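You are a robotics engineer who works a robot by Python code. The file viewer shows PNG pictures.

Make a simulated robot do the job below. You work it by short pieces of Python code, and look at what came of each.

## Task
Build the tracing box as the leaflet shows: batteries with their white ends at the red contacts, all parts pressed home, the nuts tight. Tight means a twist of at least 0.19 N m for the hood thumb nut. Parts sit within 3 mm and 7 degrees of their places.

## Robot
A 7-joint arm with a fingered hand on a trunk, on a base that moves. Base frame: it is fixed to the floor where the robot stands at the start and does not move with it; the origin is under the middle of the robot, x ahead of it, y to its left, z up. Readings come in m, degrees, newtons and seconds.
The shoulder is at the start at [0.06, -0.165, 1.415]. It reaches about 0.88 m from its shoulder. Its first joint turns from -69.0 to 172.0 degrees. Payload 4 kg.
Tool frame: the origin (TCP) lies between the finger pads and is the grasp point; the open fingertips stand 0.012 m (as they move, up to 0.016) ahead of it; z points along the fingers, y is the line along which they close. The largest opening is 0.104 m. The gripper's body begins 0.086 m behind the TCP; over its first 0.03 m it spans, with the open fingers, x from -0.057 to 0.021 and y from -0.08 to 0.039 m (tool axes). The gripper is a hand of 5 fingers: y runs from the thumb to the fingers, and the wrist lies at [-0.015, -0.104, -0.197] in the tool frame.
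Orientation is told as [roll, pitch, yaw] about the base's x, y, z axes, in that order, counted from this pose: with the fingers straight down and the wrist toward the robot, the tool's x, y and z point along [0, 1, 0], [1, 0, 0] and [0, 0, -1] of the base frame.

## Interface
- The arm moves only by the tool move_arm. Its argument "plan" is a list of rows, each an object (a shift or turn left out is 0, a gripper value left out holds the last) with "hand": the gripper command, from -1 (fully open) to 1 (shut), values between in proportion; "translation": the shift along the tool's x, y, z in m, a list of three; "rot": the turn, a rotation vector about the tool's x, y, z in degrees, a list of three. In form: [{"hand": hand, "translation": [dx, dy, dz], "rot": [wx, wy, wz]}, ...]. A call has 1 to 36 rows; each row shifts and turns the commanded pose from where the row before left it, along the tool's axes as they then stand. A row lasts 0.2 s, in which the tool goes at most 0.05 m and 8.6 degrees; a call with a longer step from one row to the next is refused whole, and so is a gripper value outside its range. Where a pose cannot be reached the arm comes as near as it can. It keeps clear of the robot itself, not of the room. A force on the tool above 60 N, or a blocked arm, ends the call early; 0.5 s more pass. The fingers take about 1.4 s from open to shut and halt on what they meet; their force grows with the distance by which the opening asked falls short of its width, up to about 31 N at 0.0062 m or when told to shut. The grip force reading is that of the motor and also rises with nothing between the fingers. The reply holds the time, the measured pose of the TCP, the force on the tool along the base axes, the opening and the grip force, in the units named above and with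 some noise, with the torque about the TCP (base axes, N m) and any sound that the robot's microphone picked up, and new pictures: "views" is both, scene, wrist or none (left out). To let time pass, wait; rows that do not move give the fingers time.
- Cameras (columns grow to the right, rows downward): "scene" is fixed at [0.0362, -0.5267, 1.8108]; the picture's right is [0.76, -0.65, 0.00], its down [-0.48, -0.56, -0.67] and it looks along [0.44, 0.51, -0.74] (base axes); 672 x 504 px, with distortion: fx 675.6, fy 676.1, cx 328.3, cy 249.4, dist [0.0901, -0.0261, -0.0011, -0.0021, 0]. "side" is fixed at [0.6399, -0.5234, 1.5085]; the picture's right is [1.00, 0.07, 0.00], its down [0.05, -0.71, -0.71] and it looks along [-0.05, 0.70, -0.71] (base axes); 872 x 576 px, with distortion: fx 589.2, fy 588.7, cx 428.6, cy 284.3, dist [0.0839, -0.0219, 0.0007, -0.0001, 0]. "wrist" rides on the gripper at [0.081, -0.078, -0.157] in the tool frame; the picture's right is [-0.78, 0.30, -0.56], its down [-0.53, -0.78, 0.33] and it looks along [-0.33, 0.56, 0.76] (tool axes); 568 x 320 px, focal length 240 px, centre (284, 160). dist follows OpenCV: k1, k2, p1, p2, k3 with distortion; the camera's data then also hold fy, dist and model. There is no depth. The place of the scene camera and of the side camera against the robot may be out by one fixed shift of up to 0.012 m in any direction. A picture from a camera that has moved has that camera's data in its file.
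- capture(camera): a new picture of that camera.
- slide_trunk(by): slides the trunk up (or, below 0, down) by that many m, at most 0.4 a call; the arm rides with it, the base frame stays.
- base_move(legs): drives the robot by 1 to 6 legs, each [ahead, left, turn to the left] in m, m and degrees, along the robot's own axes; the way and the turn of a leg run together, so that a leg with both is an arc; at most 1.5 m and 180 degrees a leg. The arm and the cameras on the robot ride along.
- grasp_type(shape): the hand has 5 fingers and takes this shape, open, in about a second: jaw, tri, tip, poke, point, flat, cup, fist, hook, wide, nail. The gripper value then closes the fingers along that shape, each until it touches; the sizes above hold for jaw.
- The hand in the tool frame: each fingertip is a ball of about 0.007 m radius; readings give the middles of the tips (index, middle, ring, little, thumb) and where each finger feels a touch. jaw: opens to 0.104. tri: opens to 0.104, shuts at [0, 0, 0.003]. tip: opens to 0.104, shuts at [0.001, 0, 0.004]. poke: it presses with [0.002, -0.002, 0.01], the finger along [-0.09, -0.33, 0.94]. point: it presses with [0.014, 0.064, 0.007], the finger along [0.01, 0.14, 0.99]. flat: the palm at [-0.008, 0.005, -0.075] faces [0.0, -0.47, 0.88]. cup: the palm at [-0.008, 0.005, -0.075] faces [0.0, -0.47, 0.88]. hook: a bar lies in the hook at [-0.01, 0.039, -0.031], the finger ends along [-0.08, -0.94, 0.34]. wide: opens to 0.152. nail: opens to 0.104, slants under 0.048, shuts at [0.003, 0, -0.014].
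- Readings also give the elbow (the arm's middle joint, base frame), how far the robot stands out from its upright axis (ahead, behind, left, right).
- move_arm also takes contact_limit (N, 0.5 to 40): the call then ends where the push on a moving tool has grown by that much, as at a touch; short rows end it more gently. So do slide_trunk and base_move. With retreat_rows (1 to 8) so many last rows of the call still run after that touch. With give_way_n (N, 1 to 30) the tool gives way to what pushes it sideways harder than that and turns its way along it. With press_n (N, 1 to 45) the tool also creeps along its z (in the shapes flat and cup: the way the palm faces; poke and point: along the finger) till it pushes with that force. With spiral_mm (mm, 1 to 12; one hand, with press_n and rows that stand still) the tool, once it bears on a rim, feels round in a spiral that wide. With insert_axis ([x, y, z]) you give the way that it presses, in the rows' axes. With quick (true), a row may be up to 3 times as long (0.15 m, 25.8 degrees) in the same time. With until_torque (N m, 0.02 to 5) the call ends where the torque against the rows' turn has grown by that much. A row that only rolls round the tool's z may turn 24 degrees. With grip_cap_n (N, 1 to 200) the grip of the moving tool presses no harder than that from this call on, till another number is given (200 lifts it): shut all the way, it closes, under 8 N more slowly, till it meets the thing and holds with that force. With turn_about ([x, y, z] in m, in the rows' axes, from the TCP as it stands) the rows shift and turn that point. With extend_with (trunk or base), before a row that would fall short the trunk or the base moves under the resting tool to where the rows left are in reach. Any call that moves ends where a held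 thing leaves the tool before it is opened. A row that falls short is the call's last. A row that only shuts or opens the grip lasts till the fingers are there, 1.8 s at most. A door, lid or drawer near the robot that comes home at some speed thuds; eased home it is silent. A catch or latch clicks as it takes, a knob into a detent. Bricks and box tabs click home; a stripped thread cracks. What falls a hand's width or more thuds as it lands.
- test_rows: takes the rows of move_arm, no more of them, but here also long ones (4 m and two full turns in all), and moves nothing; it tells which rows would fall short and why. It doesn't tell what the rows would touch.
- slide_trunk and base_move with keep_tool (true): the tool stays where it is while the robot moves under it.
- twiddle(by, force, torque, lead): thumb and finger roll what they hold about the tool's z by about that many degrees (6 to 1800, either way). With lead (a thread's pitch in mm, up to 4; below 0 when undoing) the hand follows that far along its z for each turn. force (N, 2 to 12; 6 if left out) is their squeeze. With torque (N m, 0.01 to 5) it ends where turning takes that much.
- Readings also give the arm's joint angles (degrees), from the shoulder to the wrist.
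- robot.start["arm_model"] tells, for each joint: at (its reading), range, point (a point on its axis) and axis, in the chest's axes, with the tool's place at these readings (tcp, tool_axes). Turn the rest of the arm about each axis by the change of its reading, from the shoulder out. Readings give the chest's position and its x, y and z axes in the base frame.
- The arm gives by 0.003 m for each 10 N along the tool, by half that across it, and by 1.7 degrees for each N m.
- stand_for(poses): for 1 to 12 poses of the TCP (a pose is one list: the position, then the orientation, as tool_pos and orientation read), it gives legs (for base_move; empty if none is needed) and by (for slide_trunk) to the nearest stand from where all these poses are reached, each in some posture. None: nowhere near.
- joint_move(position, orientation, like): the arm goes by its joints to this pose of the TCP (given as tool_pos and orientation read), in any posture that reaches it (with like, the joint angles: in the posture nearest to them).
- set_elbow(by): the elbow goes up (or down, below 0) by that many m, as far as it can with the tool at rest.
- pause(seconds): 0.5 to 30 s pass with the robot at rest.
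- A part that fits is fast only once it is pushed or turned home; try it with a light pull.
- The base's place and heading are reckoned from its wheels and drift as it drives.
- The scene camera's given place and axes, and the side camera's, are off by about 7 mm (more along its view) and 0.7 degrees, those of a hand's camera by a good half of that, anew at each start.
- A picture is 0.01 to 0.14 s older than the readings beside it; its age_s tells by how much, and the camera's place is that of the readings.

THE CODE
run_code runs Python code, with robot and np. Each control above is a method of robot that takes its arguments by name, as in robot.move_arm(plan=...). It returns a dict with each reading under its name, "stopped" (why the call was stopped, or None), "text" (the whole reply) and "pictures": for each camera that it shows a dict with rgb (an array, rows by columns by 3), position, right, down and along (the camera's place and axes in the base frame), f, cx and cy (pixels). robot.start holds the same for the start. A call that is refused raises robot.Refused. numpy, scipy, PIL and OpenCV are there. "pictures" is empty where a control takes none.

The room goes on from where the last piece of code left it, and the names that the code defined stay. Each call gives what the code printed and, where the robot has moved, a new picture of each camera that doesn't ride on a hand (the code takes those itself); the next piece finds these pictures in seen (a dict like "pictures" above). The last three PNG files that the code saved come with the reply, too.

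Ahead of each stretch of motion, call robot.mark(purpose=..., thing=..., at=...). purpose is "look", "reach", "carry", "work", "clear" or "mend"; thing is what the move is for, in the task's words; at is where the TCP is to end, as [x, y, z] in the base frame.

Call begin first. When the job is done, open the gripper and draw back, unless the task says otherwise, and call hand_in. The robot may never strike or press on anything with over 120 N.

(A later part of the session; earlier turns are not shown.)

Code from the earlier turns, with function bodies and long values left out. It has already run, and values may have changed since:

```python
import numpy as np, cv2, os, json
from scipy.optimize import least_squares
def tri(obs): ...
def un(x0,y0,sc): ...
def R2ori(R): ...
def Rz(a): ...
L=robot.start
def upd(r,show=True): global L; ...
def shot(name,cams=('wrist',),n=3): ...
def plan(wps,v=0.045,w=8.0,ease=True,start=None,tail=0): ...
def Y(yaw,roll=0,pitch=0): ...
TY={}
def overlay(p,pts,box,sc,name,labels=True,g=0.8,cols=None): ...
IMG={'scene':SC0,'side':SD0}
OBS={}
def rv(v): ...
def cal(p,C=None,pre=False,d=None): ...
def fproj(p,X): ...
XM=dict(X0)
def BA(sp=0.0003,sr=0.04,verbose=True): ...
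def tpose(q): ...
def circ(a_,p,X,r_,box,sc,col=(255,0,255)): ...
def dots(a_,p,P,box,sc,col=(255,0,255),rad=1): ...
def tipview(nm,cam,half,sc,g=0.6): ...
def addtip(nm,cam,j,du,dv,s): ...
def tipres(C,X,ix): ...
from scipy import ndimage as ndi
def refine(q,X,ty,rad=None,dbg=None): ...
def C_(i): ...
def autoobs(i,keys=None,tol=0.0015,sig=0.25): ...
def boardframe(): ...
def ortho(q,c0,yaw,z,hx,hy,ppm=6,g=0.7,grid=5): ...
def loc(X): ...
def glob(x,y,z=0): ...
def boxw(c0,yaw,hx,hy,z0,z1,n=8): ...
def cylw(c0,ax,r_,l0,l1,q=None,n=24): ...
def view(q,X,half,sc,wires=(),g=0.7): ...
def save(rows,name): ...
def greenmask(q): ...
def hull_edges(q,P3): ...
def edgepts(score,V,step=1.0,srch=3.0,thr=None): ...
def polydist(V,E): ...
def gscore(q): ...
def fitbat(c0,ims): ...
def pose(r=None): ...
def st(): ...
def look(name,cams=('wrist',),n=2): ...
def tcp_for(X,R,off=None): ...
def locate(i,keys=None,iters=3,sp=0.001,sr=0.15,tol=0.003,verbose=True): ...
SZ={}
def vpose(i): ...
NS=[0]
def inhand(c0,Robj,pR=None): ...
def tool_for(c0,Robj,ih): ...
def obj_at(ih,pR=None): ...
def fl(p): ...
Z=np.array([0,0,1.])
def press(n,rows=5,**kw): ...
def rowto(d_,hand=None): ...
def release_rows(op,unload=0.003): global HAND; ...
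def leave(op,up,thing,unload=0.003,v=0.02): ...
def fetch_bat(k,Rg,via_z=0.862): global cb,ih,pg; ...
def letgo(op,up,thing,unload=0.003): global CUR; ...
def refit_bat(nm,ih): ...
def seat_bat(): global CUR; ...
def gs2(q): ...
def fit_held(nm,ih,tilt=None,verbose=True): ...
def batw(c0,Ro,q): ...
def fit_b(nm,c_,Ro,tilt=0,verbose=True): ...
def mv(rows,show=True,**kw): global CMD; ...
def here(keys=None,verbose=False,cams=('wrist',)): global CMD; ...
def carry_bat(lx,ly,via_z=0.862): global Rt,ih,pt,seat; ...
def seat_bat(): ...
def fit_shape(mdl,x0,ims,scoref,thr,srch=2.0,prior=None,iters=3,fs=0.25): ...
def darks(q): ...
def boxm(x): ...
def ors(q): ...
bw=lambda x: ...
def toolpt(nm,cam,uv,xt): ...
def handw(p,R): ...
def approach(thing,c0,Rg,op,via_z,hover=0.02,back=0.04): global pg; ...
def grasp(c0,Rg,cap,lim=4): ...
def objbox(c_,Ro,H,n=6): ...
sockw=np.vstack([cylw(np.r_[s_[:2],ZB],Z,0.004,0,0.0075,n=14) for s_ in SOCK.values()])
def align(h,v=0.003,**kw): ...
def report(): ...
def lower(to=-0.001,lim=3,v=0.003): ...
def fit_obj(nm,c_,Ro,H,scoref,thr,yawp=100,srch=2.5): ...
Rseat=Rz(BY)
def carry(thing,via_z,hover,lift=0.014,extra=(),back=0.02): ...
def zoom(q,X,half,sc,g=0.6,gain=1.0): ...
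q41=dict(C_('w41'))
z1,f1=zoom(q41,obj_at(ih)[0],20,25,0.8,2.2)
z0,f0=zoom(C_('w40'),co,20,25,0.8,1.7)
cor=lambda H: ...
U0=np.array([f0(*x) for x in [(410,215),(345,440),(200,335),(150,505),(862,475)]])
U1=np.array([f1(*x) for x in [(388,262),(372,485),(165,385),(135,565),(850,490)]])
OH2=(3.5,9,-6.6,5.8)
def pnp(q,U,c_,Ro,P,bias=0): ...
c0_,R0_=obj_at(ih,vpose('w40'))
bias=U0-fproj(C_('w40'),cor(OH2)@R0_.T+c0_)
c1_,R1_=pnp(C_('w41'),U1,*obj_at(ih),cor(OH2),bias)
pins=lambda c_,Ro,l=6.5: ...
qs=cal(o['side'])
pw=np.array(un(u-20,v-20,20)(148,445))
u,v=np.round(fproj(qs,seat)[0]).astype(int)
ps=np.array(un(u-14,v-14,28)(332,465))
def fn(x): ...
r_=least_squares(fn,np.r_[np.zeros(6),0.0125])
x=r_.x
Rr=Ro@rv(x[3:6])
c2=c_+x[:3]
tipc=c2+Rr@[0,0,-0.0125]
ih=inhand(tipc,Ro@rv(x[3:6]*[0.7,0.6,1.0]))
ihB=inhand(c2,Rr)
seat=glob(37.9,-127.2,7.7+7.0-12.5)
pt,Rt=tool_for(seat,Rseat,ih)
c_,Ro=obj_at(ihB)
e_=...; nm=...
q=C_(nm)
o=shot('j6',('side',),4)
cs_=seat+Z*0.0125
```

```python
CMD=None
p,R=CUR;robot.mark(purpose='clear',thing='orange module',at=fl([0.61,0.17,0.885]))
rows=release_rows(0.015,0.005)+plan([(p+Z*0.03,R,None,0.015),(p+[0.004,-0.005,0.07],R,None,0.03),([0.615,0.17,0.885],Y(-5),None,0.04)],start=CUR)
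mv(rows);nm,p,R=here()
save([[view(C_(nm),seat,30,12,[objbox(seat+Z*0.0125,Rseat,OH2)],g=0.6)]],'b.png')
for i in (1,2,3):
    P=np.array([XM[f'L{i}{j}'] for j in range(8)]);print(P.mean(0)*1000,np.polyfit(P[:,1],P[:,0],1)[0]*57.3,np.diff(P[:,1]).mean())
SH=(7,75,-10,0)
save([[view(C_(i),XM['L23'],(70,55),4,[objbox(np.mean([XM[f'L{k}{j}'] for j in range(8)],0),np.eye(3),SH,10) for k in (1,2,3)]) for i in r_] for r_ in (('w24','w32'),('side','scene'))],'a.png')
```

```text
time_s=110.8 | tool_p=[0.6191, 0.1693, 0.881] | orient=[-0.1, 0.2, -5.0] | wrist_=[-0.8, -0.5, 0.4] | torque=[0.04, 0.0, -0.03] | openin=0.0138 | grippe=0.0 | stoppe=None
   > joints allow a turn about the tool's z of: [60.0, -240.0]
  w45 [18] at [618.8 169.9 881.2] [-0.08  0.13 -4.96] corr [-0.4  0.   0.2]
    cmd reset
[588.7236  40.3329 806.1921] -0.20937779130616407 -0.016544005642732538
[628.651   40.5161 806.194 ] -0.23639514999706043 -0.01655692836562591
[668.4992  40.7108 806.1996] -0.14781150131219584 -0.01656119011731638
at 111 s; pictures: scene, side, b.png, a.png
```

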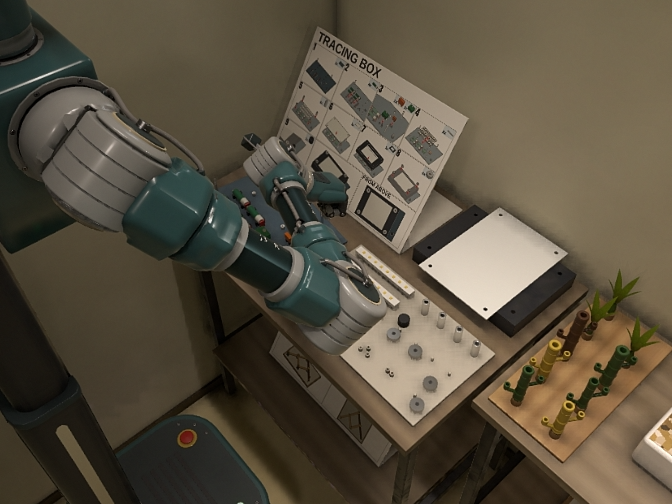

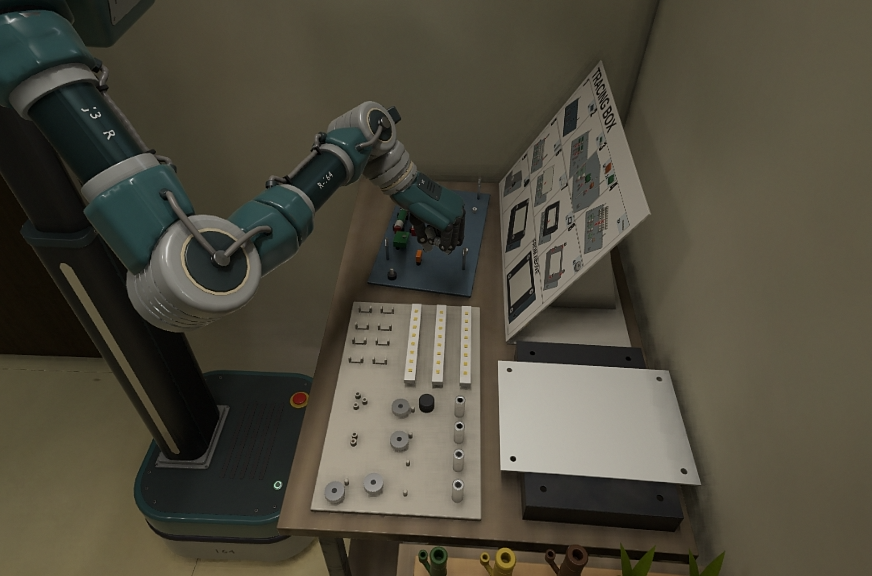

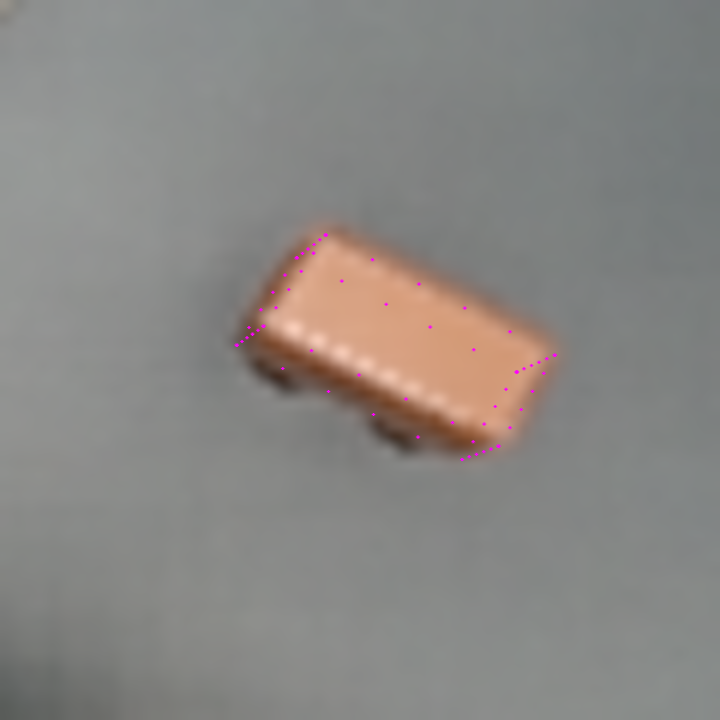

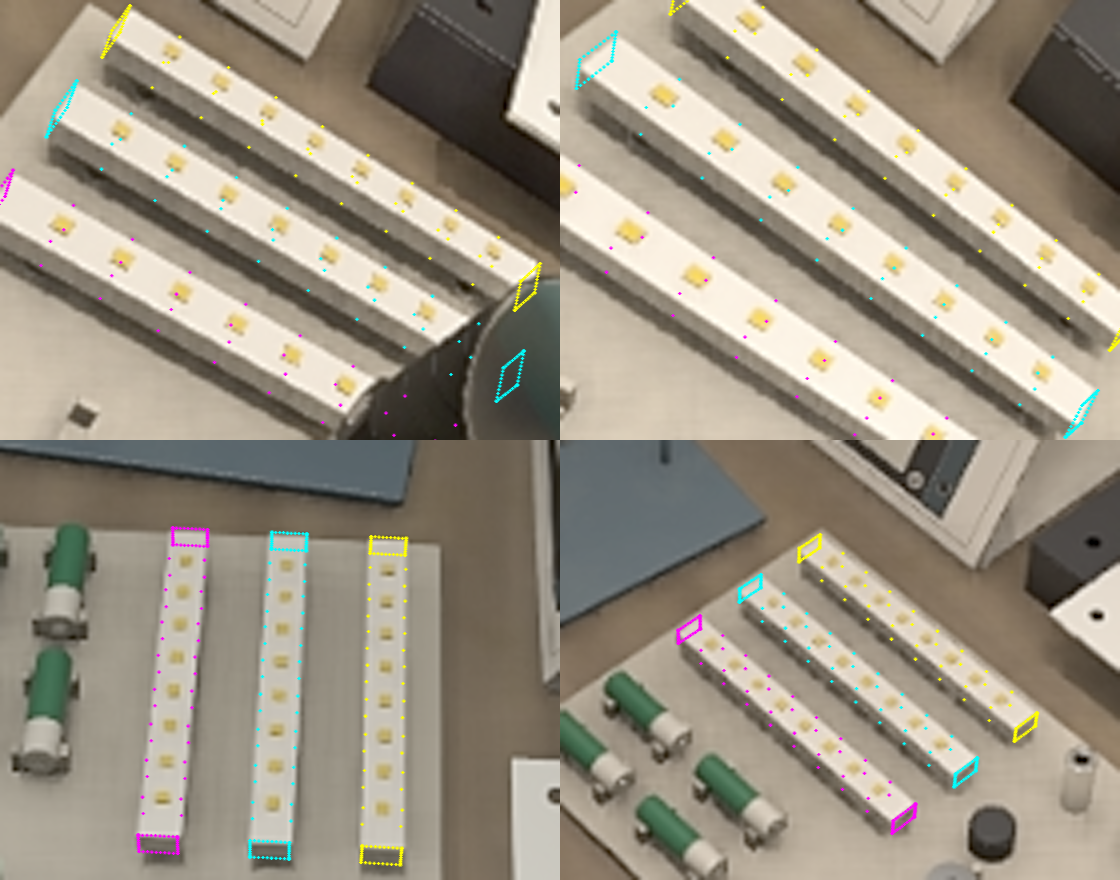

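```python
STR={i:np.mean([XM[f'L{i}{j}'] for j in range(8)],0) for i in (1,2,3)}
LEDP=np.array([[0,0.01655*(3.5-j),0] for j in range(8)]);SH=(7,74,-10,-0.8)
cs3=STR[3]-Z*0.0044
robot.mark(purpose='reach',thing='light strip',at=fl(tcp_for(cs3,Y(0.2))))
r=upd(robot.grasp_type(shape='tri'));HAND=-1.0;print(r['fingertips'])
PINCH=np.array([0.0,0.0,0.0033])
nm,p,R=approach('light strip',cs3,Y(0.2),0.026,0.872,hover=0.022);print(L['fingertips'])
q=C_(nm);save([[view(q,cs3,(100,70),5,[objbox(STR[3],Rz(0.2),SH,10)])]],'a.png')
```

```text
time_s=111.7 | tool_p=[0.6181, 0.1691, 0.8795] | orient=[-0.1, 0.2, -5.1] | wrist_=[0.4, -0.3, 0.2] | torque=[0.02, 0.01, -0.03] | openin=0.0951 | grippe=0.1 | stoppe=None
[[0.0089, 0.0577, 0.0027], [-0.009, 0.0539, 0.0035], [-0.025, -0.0067, -0.0561], [-0.0356, -0.0077, -0.0609], [0.0006, -0.0588, 0.0029]]
time_s=113.7 | tool_p=[0.6657, 0.0391, 0.8262] | orient=[-0.1, 0.5, 0.1] | wrist_=[0.0, 0.3, 0.1] | torque=[0.0, 0.03, -0.02] | openin=0.0271 | grippe=0.0 | stoppe=None
   > joints allow a turn about the tool's z of: [160.0, -40.0]
  w46 [24] at [666.3  39.8 825.6] [-0.11  0.44  0.22] corr [-0.2  0.1 -1.5]
    act-cmd [-2.2 -0.9 -1.5] [-0.11  0.44  0.02]
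[[0.0078, 0.0204, 0.0037], [-0.0096, 0.0204, 0.0023], [-0.0244, -0.0075, -0.0551], [-0.0361, -0.0083, -0.0621], [0.0, -0.0203, 0.0029]]
at 114 s; pictures: scene, side, a.png
```

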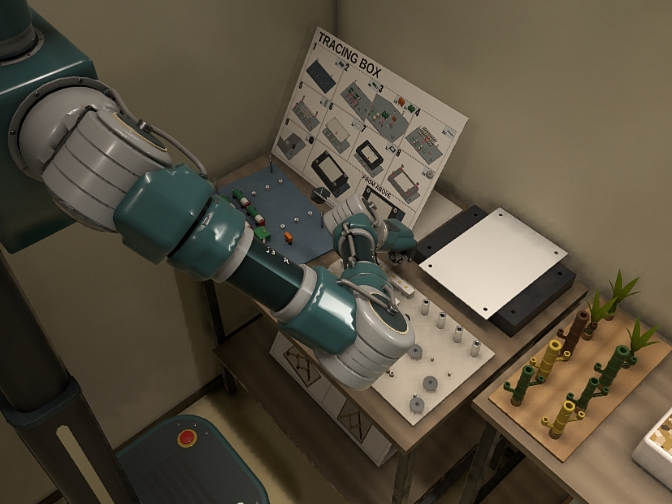

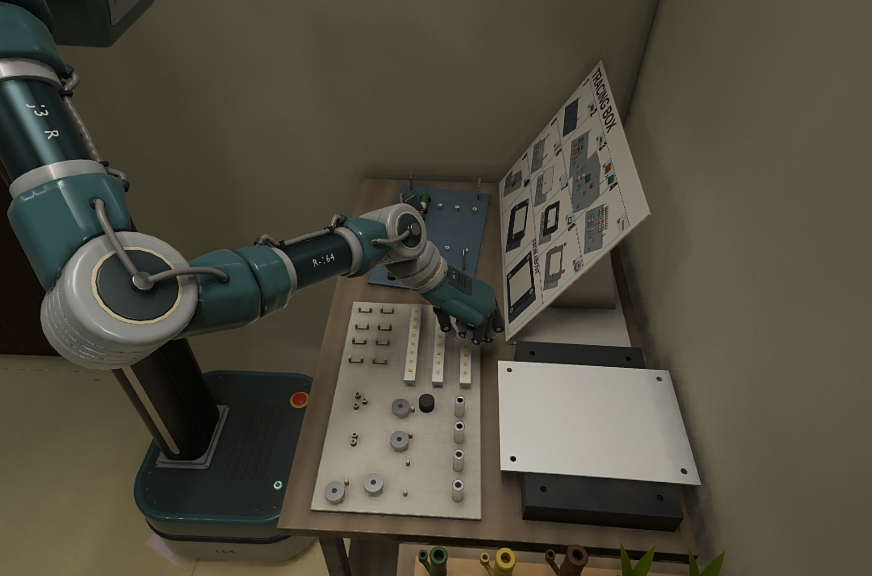

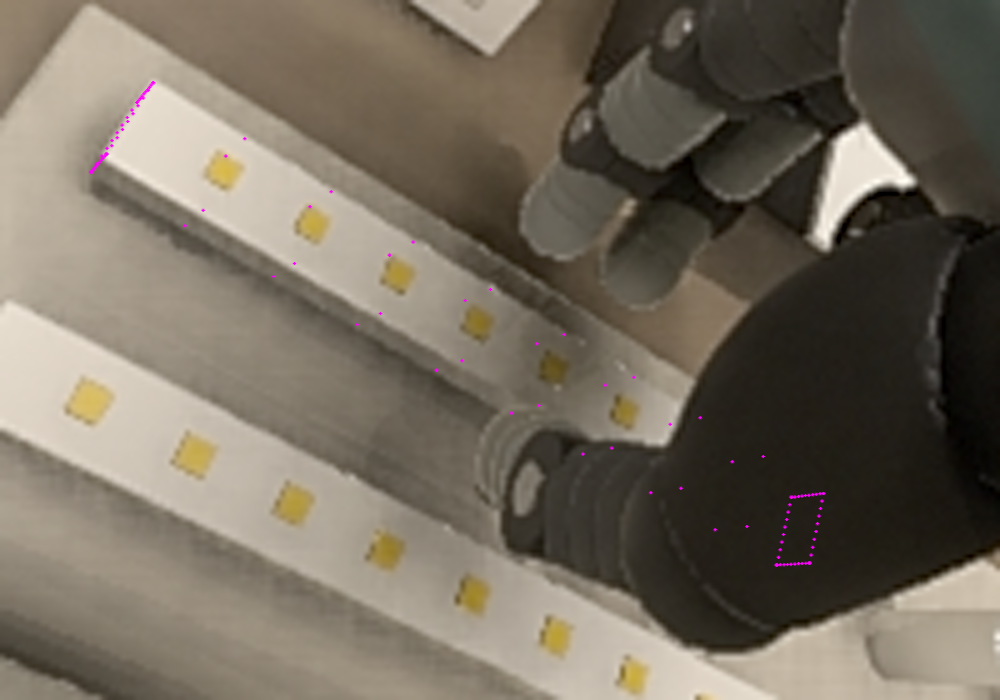

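```python
def fit_strip(nm,c_,Ro,side=None,zs=0.0006):
    q=C_(nm);x=np.zeros(6);po=lambda x:(c_+Ro@x[:3],Ro@rv(x[3:]))
    for it in range(3):
        c2,R2=po(x);ob=[]
        for qq in [q]+([side] if side is not None else []):
            for j in range(8):
                X=c2+R2@LEDP[j];r_=refine(qq,X,'led')
                if r_ and np.linalg.norm(r_[1]-X)<(0.004 if it==0 else 0.0012) and abs(r_[2]/SZ['led']-1)<(0.15 if qq is q else 0.3): ob.append((qq,j,r_[0]))
        def fn(x):
            c2,R2=po(x);return np.r_[np.concatenate([(fproj(qq,c2+R2@LEDP[j])[0]-uv)/(0.12 if qq is q else 0.25) for qq,j,uv in ob]),x[:2]/0.003,x[2]/zs,x[3]/0.05,x[4]/0.001,x[5]/0.1]
        r_=least_squares(fn,x,x_scale=0.001,loss='soft_l1');x=r_.x
    sd=np.sqrt(np.diag(np.linalg.inv(r_.jac.T@r_.jac)))
    print('  strip',nm,[('w' if qq is q else 's')+str(j) for qq,j,_ in ob],np.round(x[:3]*1000,2),np.round(np.degrees(x[3:]),2),'sd',np.round(np.degrees(sd[[3,5]]),2),'rms',round(np.sqrt(np.mean(r_.fun[:-6]**2)),2))
    return po(x)
def take_strip(i):
    global ih
    cs_=STR[i]-Z*0.0044
    nm,p,R=grasp(cs_,Y(0.2),20);print(L['fingertips'])
    for j in range(8): TY.pop(f'L{i}{j}',None)
    c_,Ro=fit_strip(nm,STR[i],Rz(0.2));ih=inhand(c_,Ro);q=C_(nm)
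    save([[view(q,cs_,(100,70),5,[objbox(c_,Ro,SH,10)])]],'b.png')
def strip_seat(i):
    global seat,Rseat
    A,B=XM[f's{i}L'],XM[f's{i}R'];seat=(A+B)/2;seat[2]=STR[i][2]-0.0005;Rseat=Rz(np.degrees(np.arctan2(-(A-B)[0],(A-B)[1])));print(loc(seat),np.degrees(np.arctan2(-(A-B)[0],(A-B)[1])))
def pinerr(c_,Ro):
    for s_ in (1,-1): print('   pin',s_,np.round(Rseat.T@(c_+Ro@[0,s_*0.06,-0.016]-seat-Rseat@[0,s_*0.06,-0.016])*1000,2))
def check_strip(fn='a.png'):
    global ih
    nm=f'w{NS[0]}';sd_=cal(shot('tmp',('side',),3)['side'])
    c_,Ro=fit_strip(nm,*obj_at(ih),side=sd_);ih=inhand(c_,Ro);pinerr(c_,Ro);q=C_(nm)
    save([[view(q,c_,(100,70),5,[objbox(c_,Ro,SH,10),LEDP@Ro.T+c_],g=0.6)],[view(sd_,c_,(50,35),10,[objbox(c_,Ro,SH,10),LEDP@Ro.T+c_],g=0.6)]],fn)
for k in ('P11','P21','P12','P22','M11','M21','M12','M22'): TY.pop(k,None)
take_strip(3);strip_seat(3)
nm,e_=carry('light strip',0.868,0.016,back=0.01)
check_strip()
```

```text
time_s=115.4 | tool_p=[0.6671, 0.0406, 0.8062] | orient=[-0.1, -0.2, 0.2] | wrist_=[-0.9, 0.4, -0.2] | torque=[0.0, -0.02, 0.0] | openin=0.0265 | grippe=0.1 | stoppe=None
   > joints allow a turn about the tool's z of: [160.0, -40.0]
time_s=116.5 | tool_p=[0.6673, 0.0404, 0.8062] | orient=[-0.1, -0.2, 0.2] | wrist_=[0.7, 0.0, 0.0] | torque=[0.01, 0.0, 0.02] | openin=0.0154 | grippe=19.8 | stoppe=None
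   > mean force: [0.51, 0.23, 0.1]
   > touch: [[0.0088, 0.0092, 0.0023], [-0.0094, 0.0086, 0.0029], -, -, [0.0002, -0.0074, 0.0022]]
   > joints allow a turn about the tool's z of: [160.0, -40.0]
  w47 [21] at [668.3  40.3 805.5] [-0.04 -0.25  0.2 ] corr [ 0.6 -0.2 -0.9]
    act-cmd [-2.5 -1.4 -1.1] [-0.15  0.19  0.02]
[[0.0095, 0.0128, 0.004], [-0.0086, 0.0129, 0.0032], [-0.0256, -0.0071, -0.0571], [-0.0358, -0.0084, -0.064], [-0.0002, -0.0121, 0.0018]]
  strip w47 ['w0', 'w1', 'w2', 'w3', 'w4'] [0.14 0.05 0.07] [0.35 0.   0.28] sd [0.7  0.37] rms 0.27
[116.0444 -27.1248  17.4468] -6.950172836436813
time_s=120.0 | tool_p=[0.6704, 0.3179, 0.8227] | orient=[-0.3, -0.2, -7.2] | wrist_=[0.2, 0.8, -0.6] | torque=[-0.02, 0.02, -0.01] | openin=0.014 | grippe=20.2 | stoppe=None
   > touch: [[0.0085, 0.0079, 0.0027], [-0.01, 0.009, 0.0027], -, -, [0.0004, -0.0067, 0.0022]]
   > joints allow a turn about the tool's z of: [40.0, -70.0]
  w48 [3] at [670.5 318.8 821.9] [-0.31 -0.2  -7.17] corr [-0.3  0.  -0.6]
    act-cmd [-4.2 -2.8 -0.8] [-0.07  0.23  0.08]
  err [-1.39 -1.63 17.  ] [0.08 0.04 0.06]
  strip w48 ['w0', 'w1', 'w2', 'w3', 'w4', 's6', 's7'] [ 0.12 -0.51 -0.02] [-1.75 -0.    0.08] sd [0.71 0.35] rms 0.68
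   pin 1 [-1.43 -2.63 15.22]
   pin -1 [-1.13 -2.58 18.73]
at 120 s; pictures: scene, side, b.png, a.png
```

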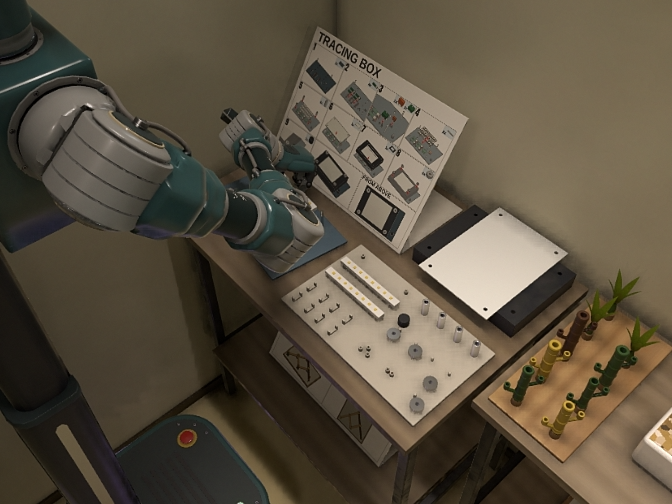

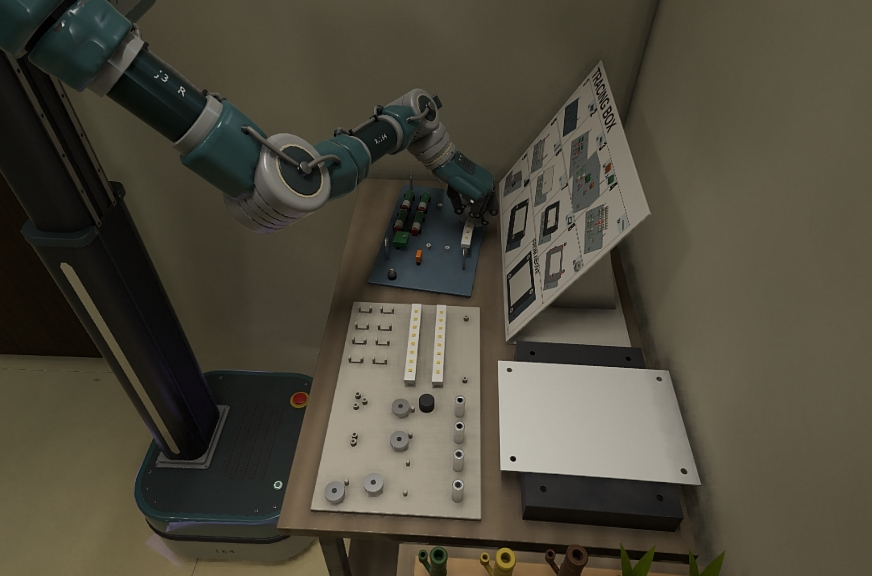

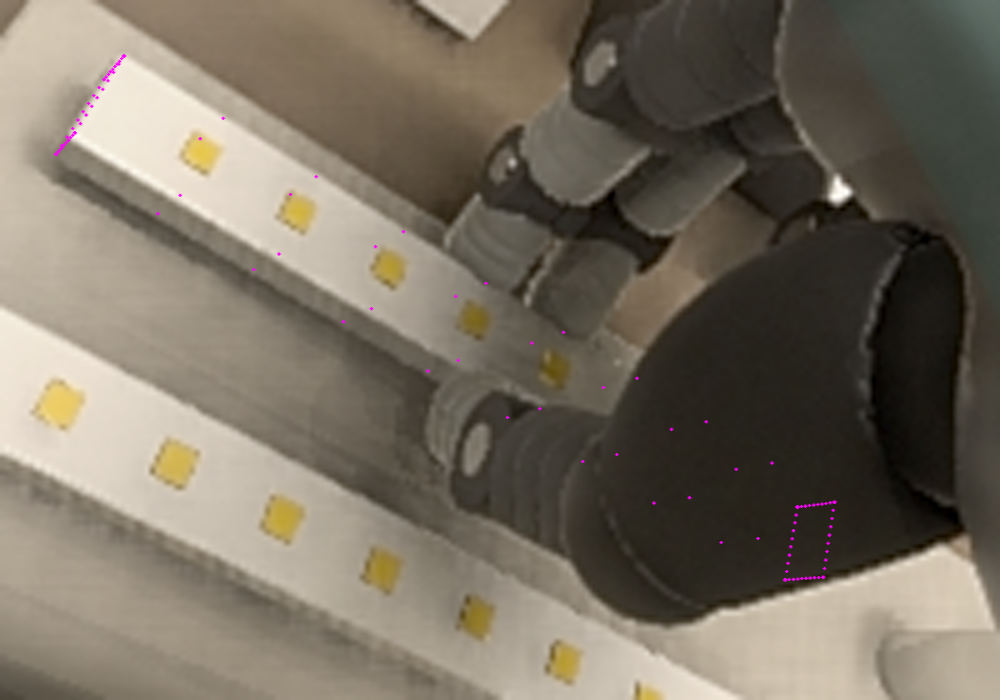

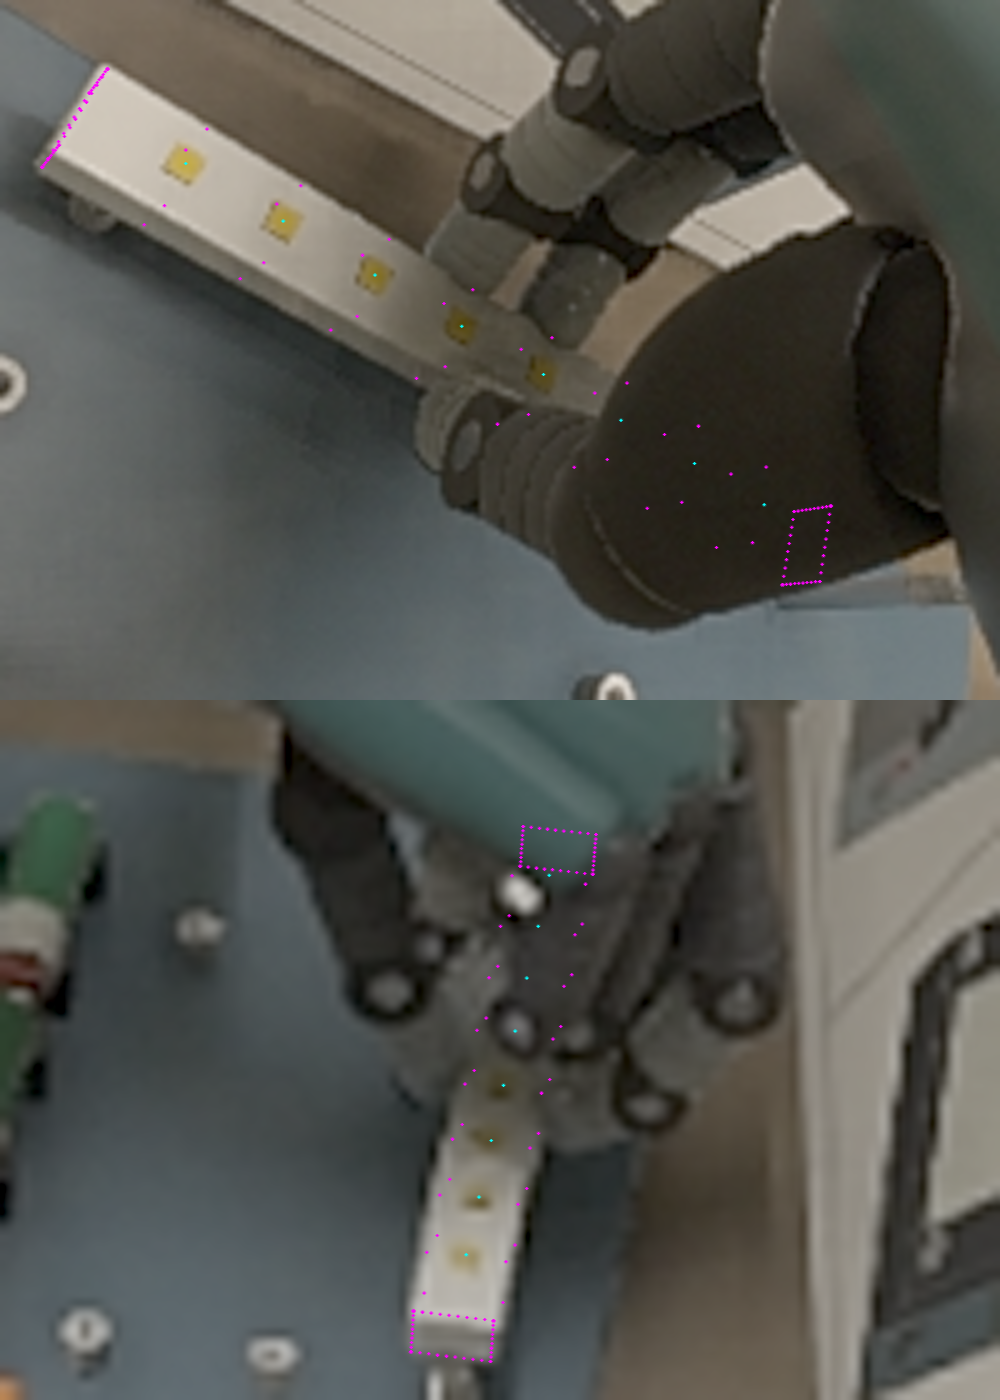

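```python
ih47=inhand(STR[3],Rz(0.2),vpose('w47'))
for nm in ('w47','w48'):
    c_,Ro=fit_strip(nm,*obj_at(ih47,vpose(nm)));q=C_(nm)
    print(np.round([refine(q,c_+Ro@LEDP[j],'led')[0] for j in range(5)],2).tolist())
# posts: outline fit on colour difference from the board
def nonblue(q): A=q['rgb'];return 300*(A[...,0]-A[...,2])/(A.sum(2)/3+20)
for k in ('pNLt','pFLt','pFRt','pNRt'): print(k,loc(XM[k]))
rows=[]
for k in ('pNLt','pFLt','pFRt','pNRt'):
    r_=[]
    for i in ('p2','p3','p4','p5','w3','w7','w13','w20','w26','w33','w38','w41','w45','w46','w48'):
        q=C_(i);uv=fproj(q,XM[k])[0]
        if not(10<uv[0]<300 and 10<uv[1]<310): continue
        a_=ortho(q,XM[k],0,0.8375,7,7,9,g=0.7,grid=0);cv2.circle(a_,(63,63),27,(255,0,255),1);cv2.putText(a_,i,(2,12),0,0.45,(255,255,0));r_.append(a_)
    rows.append(r_[:9])
save(rows,'a.png')
overlay(IMG['w48'],IMG['w48']['ob'],(0,0,568,320),2,'b.png');
```

```text
strip w47 ['w0', 'w1', 'w2', 'w3', 'w4'] [0.14 0.05 0.07] [0.35 0.   0.28] sd [0.7  0.37] rms 0.27
[[219.91, 165.05], [239.23, 176.93], [257.48, 188.03], [274.45, 198.41], [290.51, 208.32]]
  strip w48 ['w0', 'w1', 'w2', 'w3', 'w4'] [ 0.3  -0.47  0.05] [-1.54 -0.    0.34] sd [0.9  0.44] rms 0.71
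[[219.63, 166.18], [239.29, 177.72], [257.45, 188.49], [274.69, 198.77], [291.35, 208.31]]
pNLt [-17.8656  73.9654  49.5013]
pFLt [116.6491  75.3496  49.516 ]
pFRt [ 116.3544 -131.8275   49.4708]
pNRt [ -18.3716 -130.485    49.5089]
at 120 s; pictures: a.png, b.png
```

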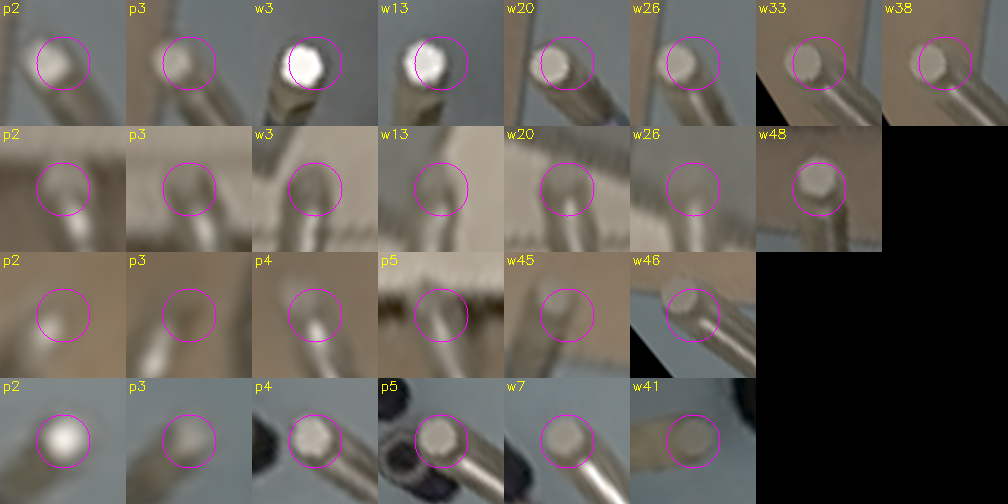

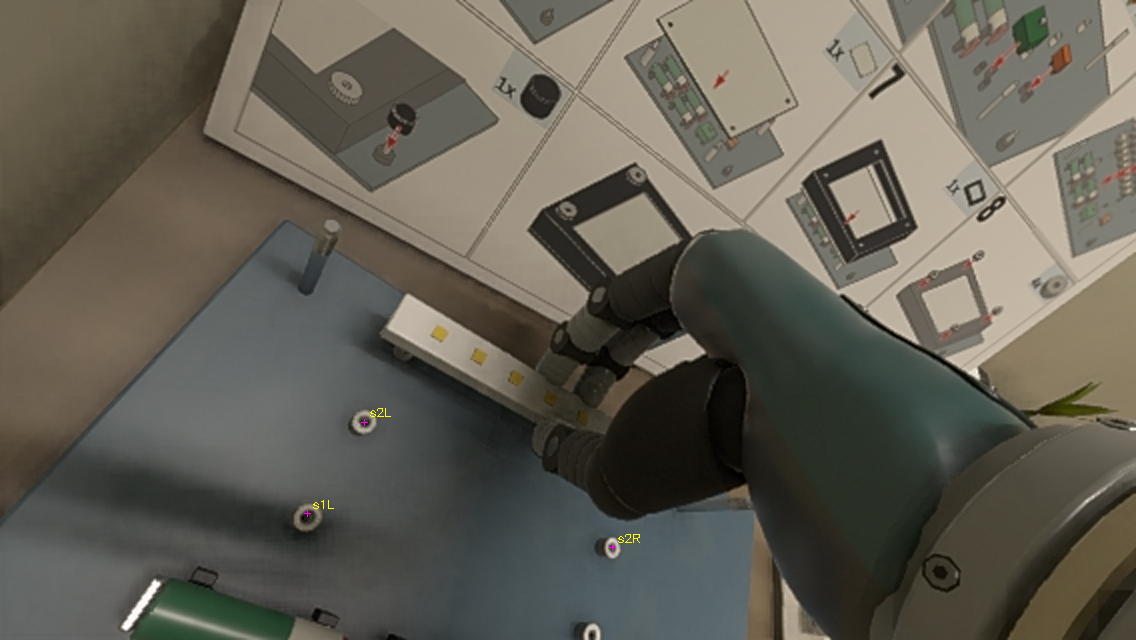

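```python
_refine0=refine
def patch(q,X,h,S=10000):
    g_=np.arange(-h,h+1)/S;gx,gy=np.meshgrid(g_,g_);P=np.c_[X[0]+gx.ravel(),X[1]+gy.ravel(),np.full(gx.size,X[2])]
    U=fproj(q,P).reshape(gx.shape+(2,)).astype(np.float32);return cv2.remap(np.asarray(q['rgb'],np.float32),U[...,0],U[...,1],cv2.INTER_CUBIC)
def radial(prof,rmax,blur=3):
    h=int(rmax*10);g_=np.arange(-h-10,h+11)/10;rr=np.hypot(*np.meshgrid(g_,g_));T=np.zeros_like(rr)
    for r0,v_ in prof: T[rr>=r0]=v_
    T=ndi.gaussian_filter(T,blur)[10:-10,10:-10];return T.astype(np.float32),(rr[10:-10,10:-10]<=rmax).astype(np.float32)
TPL={'ring':radial([(0,0.1),(2.0,1),(4.0,0.25)],4.7,4)}
def tmatch(q,X,T,M,srch=30,minc=0.72,chan=None):
    uv0=fproj(q,X)[0];H_,W_=q['rgb'].shape[:2]
    if not(6<uv0[0]<W_-7 and 6<uv0[1]<H_-7) or (X-q['position'])@q['along']<0.02: return None
    A=patch(q,X,T.shape[0]//2+srch);A=np.log(np.maximum(A.mean(2),0)+15).astype(np.float32) if chan is None else chan(A).astype(np.float32)
    C=np.nan_to_num(cv2.matchTemplate(A,T,cv2.TM_CCOEFF_NORMED,mask=M));iy,ix_=np.unravel_index(C.argmax(),C.shape)
    if C.max()<minc or min(iy,ix_)==0 or max(iy,ix_)==2*srch: return None
    Xn=X+np.array([ix_-srch,iy-srch,0])/10000;return fproj(q,Xn)[0],Xn,C.max()
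def refine(q,X,ty,rad=None):
    if ty in TPL and q['cam']=='wrist':
        r_=tmatch(q,X,*TPL[ty]);return None if r_ is None else (r_[0],r_[1],SZ[ty])
    return _refine0(q,X,ty,rad)
for k in ('s1L','s2L','s3L','s1R','s2R','s3R'):
    obs=[];out=[]
    for i in ('p3','p4','p5','w1','w3','w7','w13','w20','w26','w33','w38','w41','w45','w46','w48'):
        r_=tmatch(C_(i),XM[k],*TPL['ring'])
        if r_ and np.linalg.norm(r_[1]-XM[k])<0.0015: obs.append((C_(i),r_[0]));out.append(f"{i}:{np.round((r_[1]-XM[k])[:2]*1000,1)}");OBS[(i,k)]=(r_[0],0.2)
    X,e_=tri(obs);print(k,np.round(loc(X),2),round(e_*1000,2),' '.join(out))
```

```text
s1L [47.75 32.67  7.51] 0.21 p3:[0.1 0. ] p4:[0. 0.] w3:[ 0.  -0.3] w13:[-0.1  0.1] w20:[0. 0.] w26:[0.  0.1] w33:[0.1 0. ] w38:[0.1 0.1] w41:[ 0.1 -0.1] w48:[-0.2 -0.1]
s2L [81.81 32.7   7.36] 0.2 p3:[-0.1 -0.1] p4:[ 0.  -0.1] w3:[-0.2  0.1] w13:[-0.1  0.1] w20:[0.1 0.2] w26:[0.  0.1] w33:[0.  0.1] w38:[0.  0.1] w41:[ 0.1 -0.1] w45:[0.1 0. ] w48:[-0.1 -0.1]
s3L [115.91  32.82   7.26] 0.13 p3:[ 0.  -0.1] p4:[-0.1 -0.1] w3:[-0.1  0. ] w13:[-0.2  0.1] w20:[0.1 0. ] w26:[0.1 0. ] w33:[0. 0.] w38:[0.  0.1] w41:[0. 0.] w45:[0. 0.]
s1R [ 47.9  -87.26   7.45] 0.18 p3:[-0.1 -0.3] p4:[-0.1 -0.1] p5:[-0.1 -0.1] w1:[-0.1 -0.1] w7:[-0.2 -0.1] w33:[-0.1 -0.1] w38:[-0.1  0. ] w41:[-0.1 -0.1] w45:[ 0.  -0.2]
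s2R [ 81.77 -87.26   7.59] 0.26 p3:[ 0.1 -0.2] p4:[0. 0.] p5:[0. 0.] w1:[-0.1  0. ] w7:[-0.2  0. ] w33:[0.  0.2] w38:[-0.1  0.3] w41:[0.1 0.1] w45:[0.2 0.1] w48:[-0.1 -0.2]
s3R [115.99 -87.14   7.34] 0.11 p3:[-0.2 -0.1] p4:[-0.2  0. ] p5:[-0.1  0. ] w1:[-0.1  0. ] w7:[-0.3  0. ] w33:[-0.2  0. ] w38:[-0.2 -0.1] w41:[-0.2 -0.1] w45:[-0.1 -0.1]
at 120 s; pictures: none, as the robot has not moved
```

```python
for k,l_ in dict(s1L=(47.78,32.68),s2L=(81.82,32.73),s3L=(115.9,32.8),s1R=(47.87,-87.26),s2R=(81.85,-87.22),s3R=(115.97,-87.15)).items(): XM[k]=glob(*l_,7.45)
POST={k:glob(*v,49.7) for k,v in dict(NL=(-18.1,75.7),FL=(117.6,75.7),FR=(118.0,-130.1),NR=(-18.1,-130.0)).items()}
IMG['w48']['ob']=locate('w48',sp=0.0006,sr=0.08);CUR=vpose('w48');strip_seat(3)
ih=ih47;check_strip()
o=shot('tmp',('side','scene'),3)
for c in ('side','scene'):
    for s_ in (1,-1):
        r_=_refine0(cal(o[c]),np.r_[(STR[3]+Rz(0.2)@[0,s_*0.06,0])[:2],0.7955],'dark',0.0028)
        if r_: print(c,s_,(r_[1]-STR[3])[:2]*1000)
robot.mark(purpose='work',thing='light strip',at=fl(tool_for(seat,Rseat,ih)[0]))
nm,e_=align(0.0095);check_strip()
```

```text
w48 ['s1L', 's2L', 's2R'] rms px 0.12 d [-0.094   0.1383 -0.8613] [0.0381 0.0133 0.0222]
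[115.935  -27.175   17.4468] -7.066563533883926
  strip w48 ['w0', 'w1', 'w2', 'w3', 'w4', 's6', 's7'] [ 0.29 -0.49 -0.01] [-1.61 -0.    0.25] sd [0.72 0.36] rms 0.75
   pin 1 [-1.07 -2.56 14.76]
   pin -1 [-0.82 -2.49 18.71]
side 1 [-0.8006 60.7115]
side -1 [ -0.6926 -59.2136]
scene 1 [-0.4708 60.2413]
time_s=121.0 | tool_p=[0.6705, 0.3198, 0.8139] | orient=[1.4, -0.4, -7.0] | wrist_=[-0.1, 0.0, -1.0] | torque=[0.0, -0.01, 0.02] | openin=0.014 | grippe=19.7 | stoppe=None
   > touch: [[0.0091, 0.0087, 0.0035], [-0.0099, 0.0084, 0.0019], -, -, [0.0008, -0.0071, 0.0017]]
   > joints allow a turn about the tool's z of: [40.0, -70.0]
  w49 [3] at [671.5 321.2 814. ] [ 1.44 -0.44 -7.05] corr [ 0.4  0.2 -0.4]
    act-cmd [-4.4 -2.3 -1.6] [-0.23  0.05  0.33]
  err [-0.51  0.35  8.95] [-0.15 -0.17  0.27]
  strip w49 ['w0', 'w1', 'w2', 'w3', 'w4', 's6', 's7'] [ 0.12 -0.03 -0.23] [0.26 0.   0.15] sd [0.79 0.4 ] rms 0.83
   pin 1 [-0.78  0.36  8.84]
   pin -1 [0.12 0.36 8.59]
at 121 s; pictures: scene, side, a.png
```

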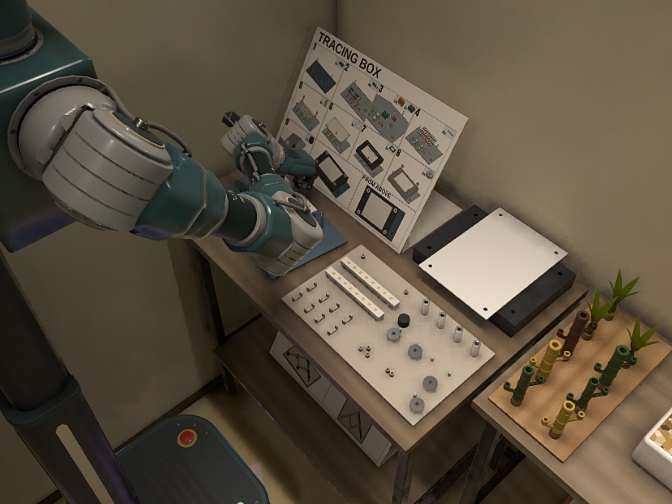

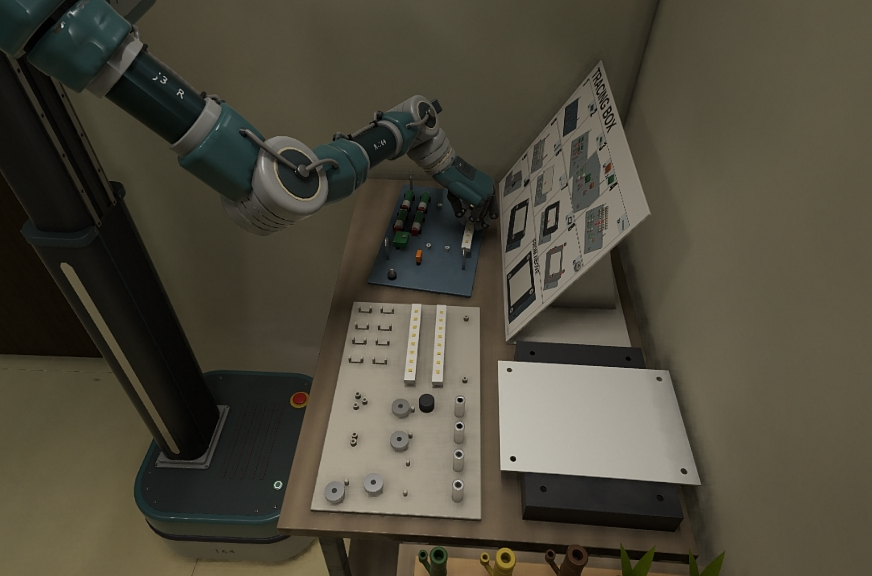

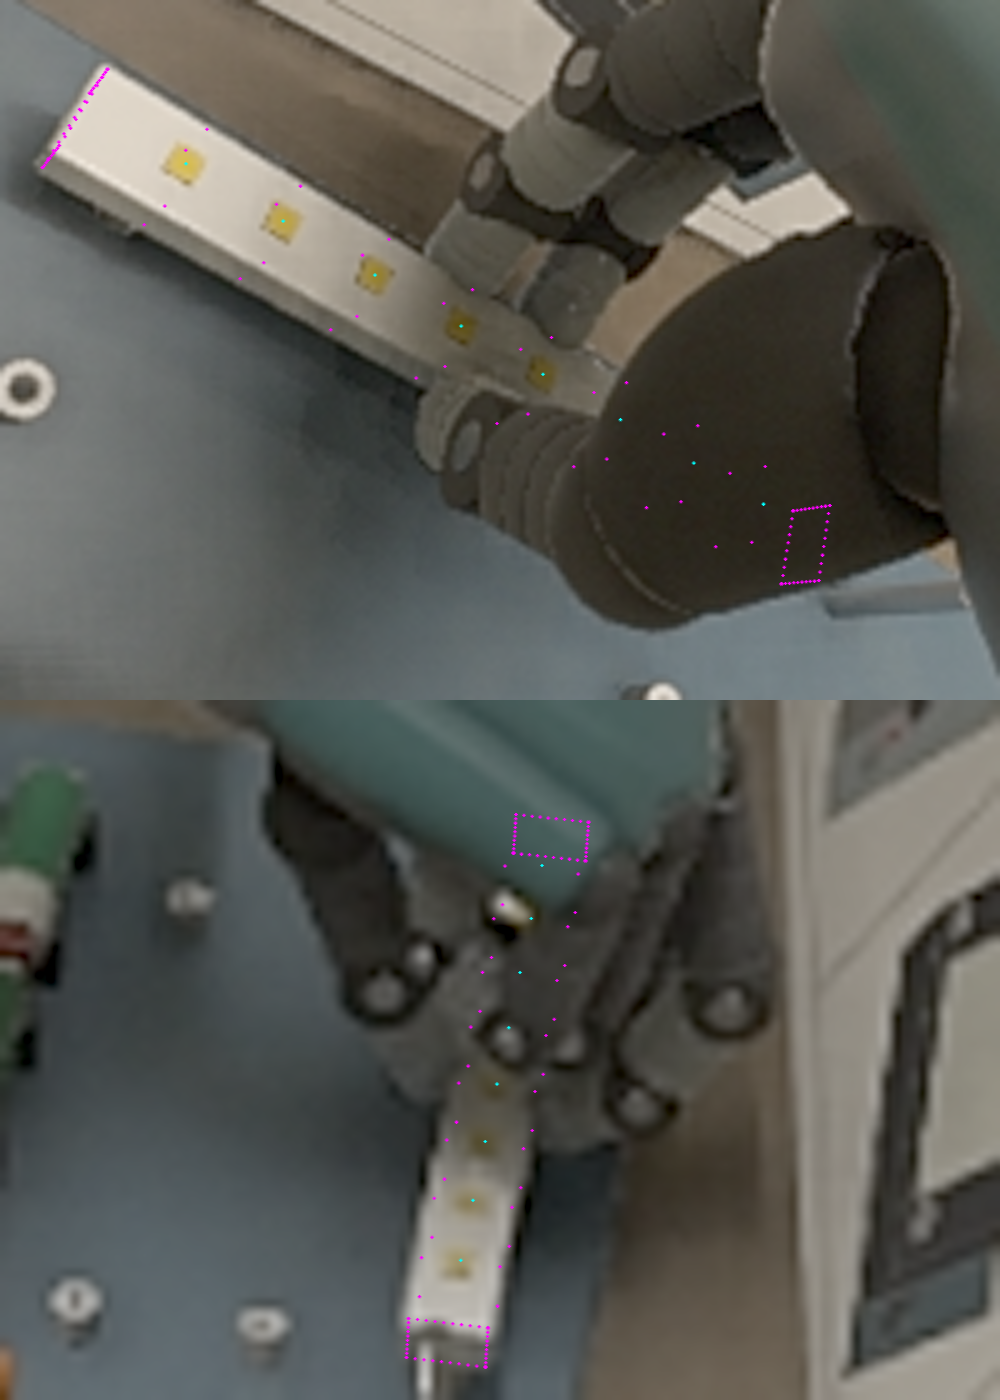

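```python
def lower(to=-0.001,lim=3,v=0.003,off=(0,0,0)):
    p,R=CUR;pt,Rt=tool_for(seat+Rseat@np.array(off),Rseat,ih)
    r=mv(plan([(np.r_[pt[:2],p[2]-0.001],Rt,None,v),(pt+Z*to,Rt,None,v)],start=CUR,ease=False),contact_limit=lim)
    return report()
nm,e_=lower(off=(0.0002,0,0));check_strip()
```

```text
time_s=122.3 | tool_p=[0.6717, 0.32, 0.8108] | orient=[1.4, -0.2, -7.8] | wrist_=[-1.4, -1.1, -0.5] | torque=[-0.05, 0.03, 0.0] | openin=0.0139 | grippe=20.3 | stoppe=stopped in row 4: the force on the tool changed by as much as was asked; the commanded pose now lies on the row's line, as far along as the tool got
   > touch: [[0.0086, 0.0076, 0.0032], [-0.0101, 0.0086, 0.003], -, -, [0.0003, -0.008, 0.0023]]
   > joints allow a turn about the tool's z of: [40.0, -70.0]
   > stopped in row 4: the force on the tool changed by as much as was asked; the commanded pose now lies on the row's line, as far along as the tool got
  w50 [3] at [672.3 321.1 811. ] [ 1.47 -0.29 -7.71] corr [ 0.3  0.2 -0.5]
    cmd reset
  err [0.43 0.33 5.73] [ 0.15 -0.06 -0.24]
  strip w50 ['w0', 'w1', 'w2', 'w3', 'w4', 's6', 's7'] [-0.19  0.02  0.18] [-0.31  0.   -0.15] sd [0.79 0.38] rms 0.74
   pin 1 [0.66 0.31 5.75]
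   pin -1 [-0.16  0.32  6.07]
at 122 s; pictures: scene, side, a.png
```

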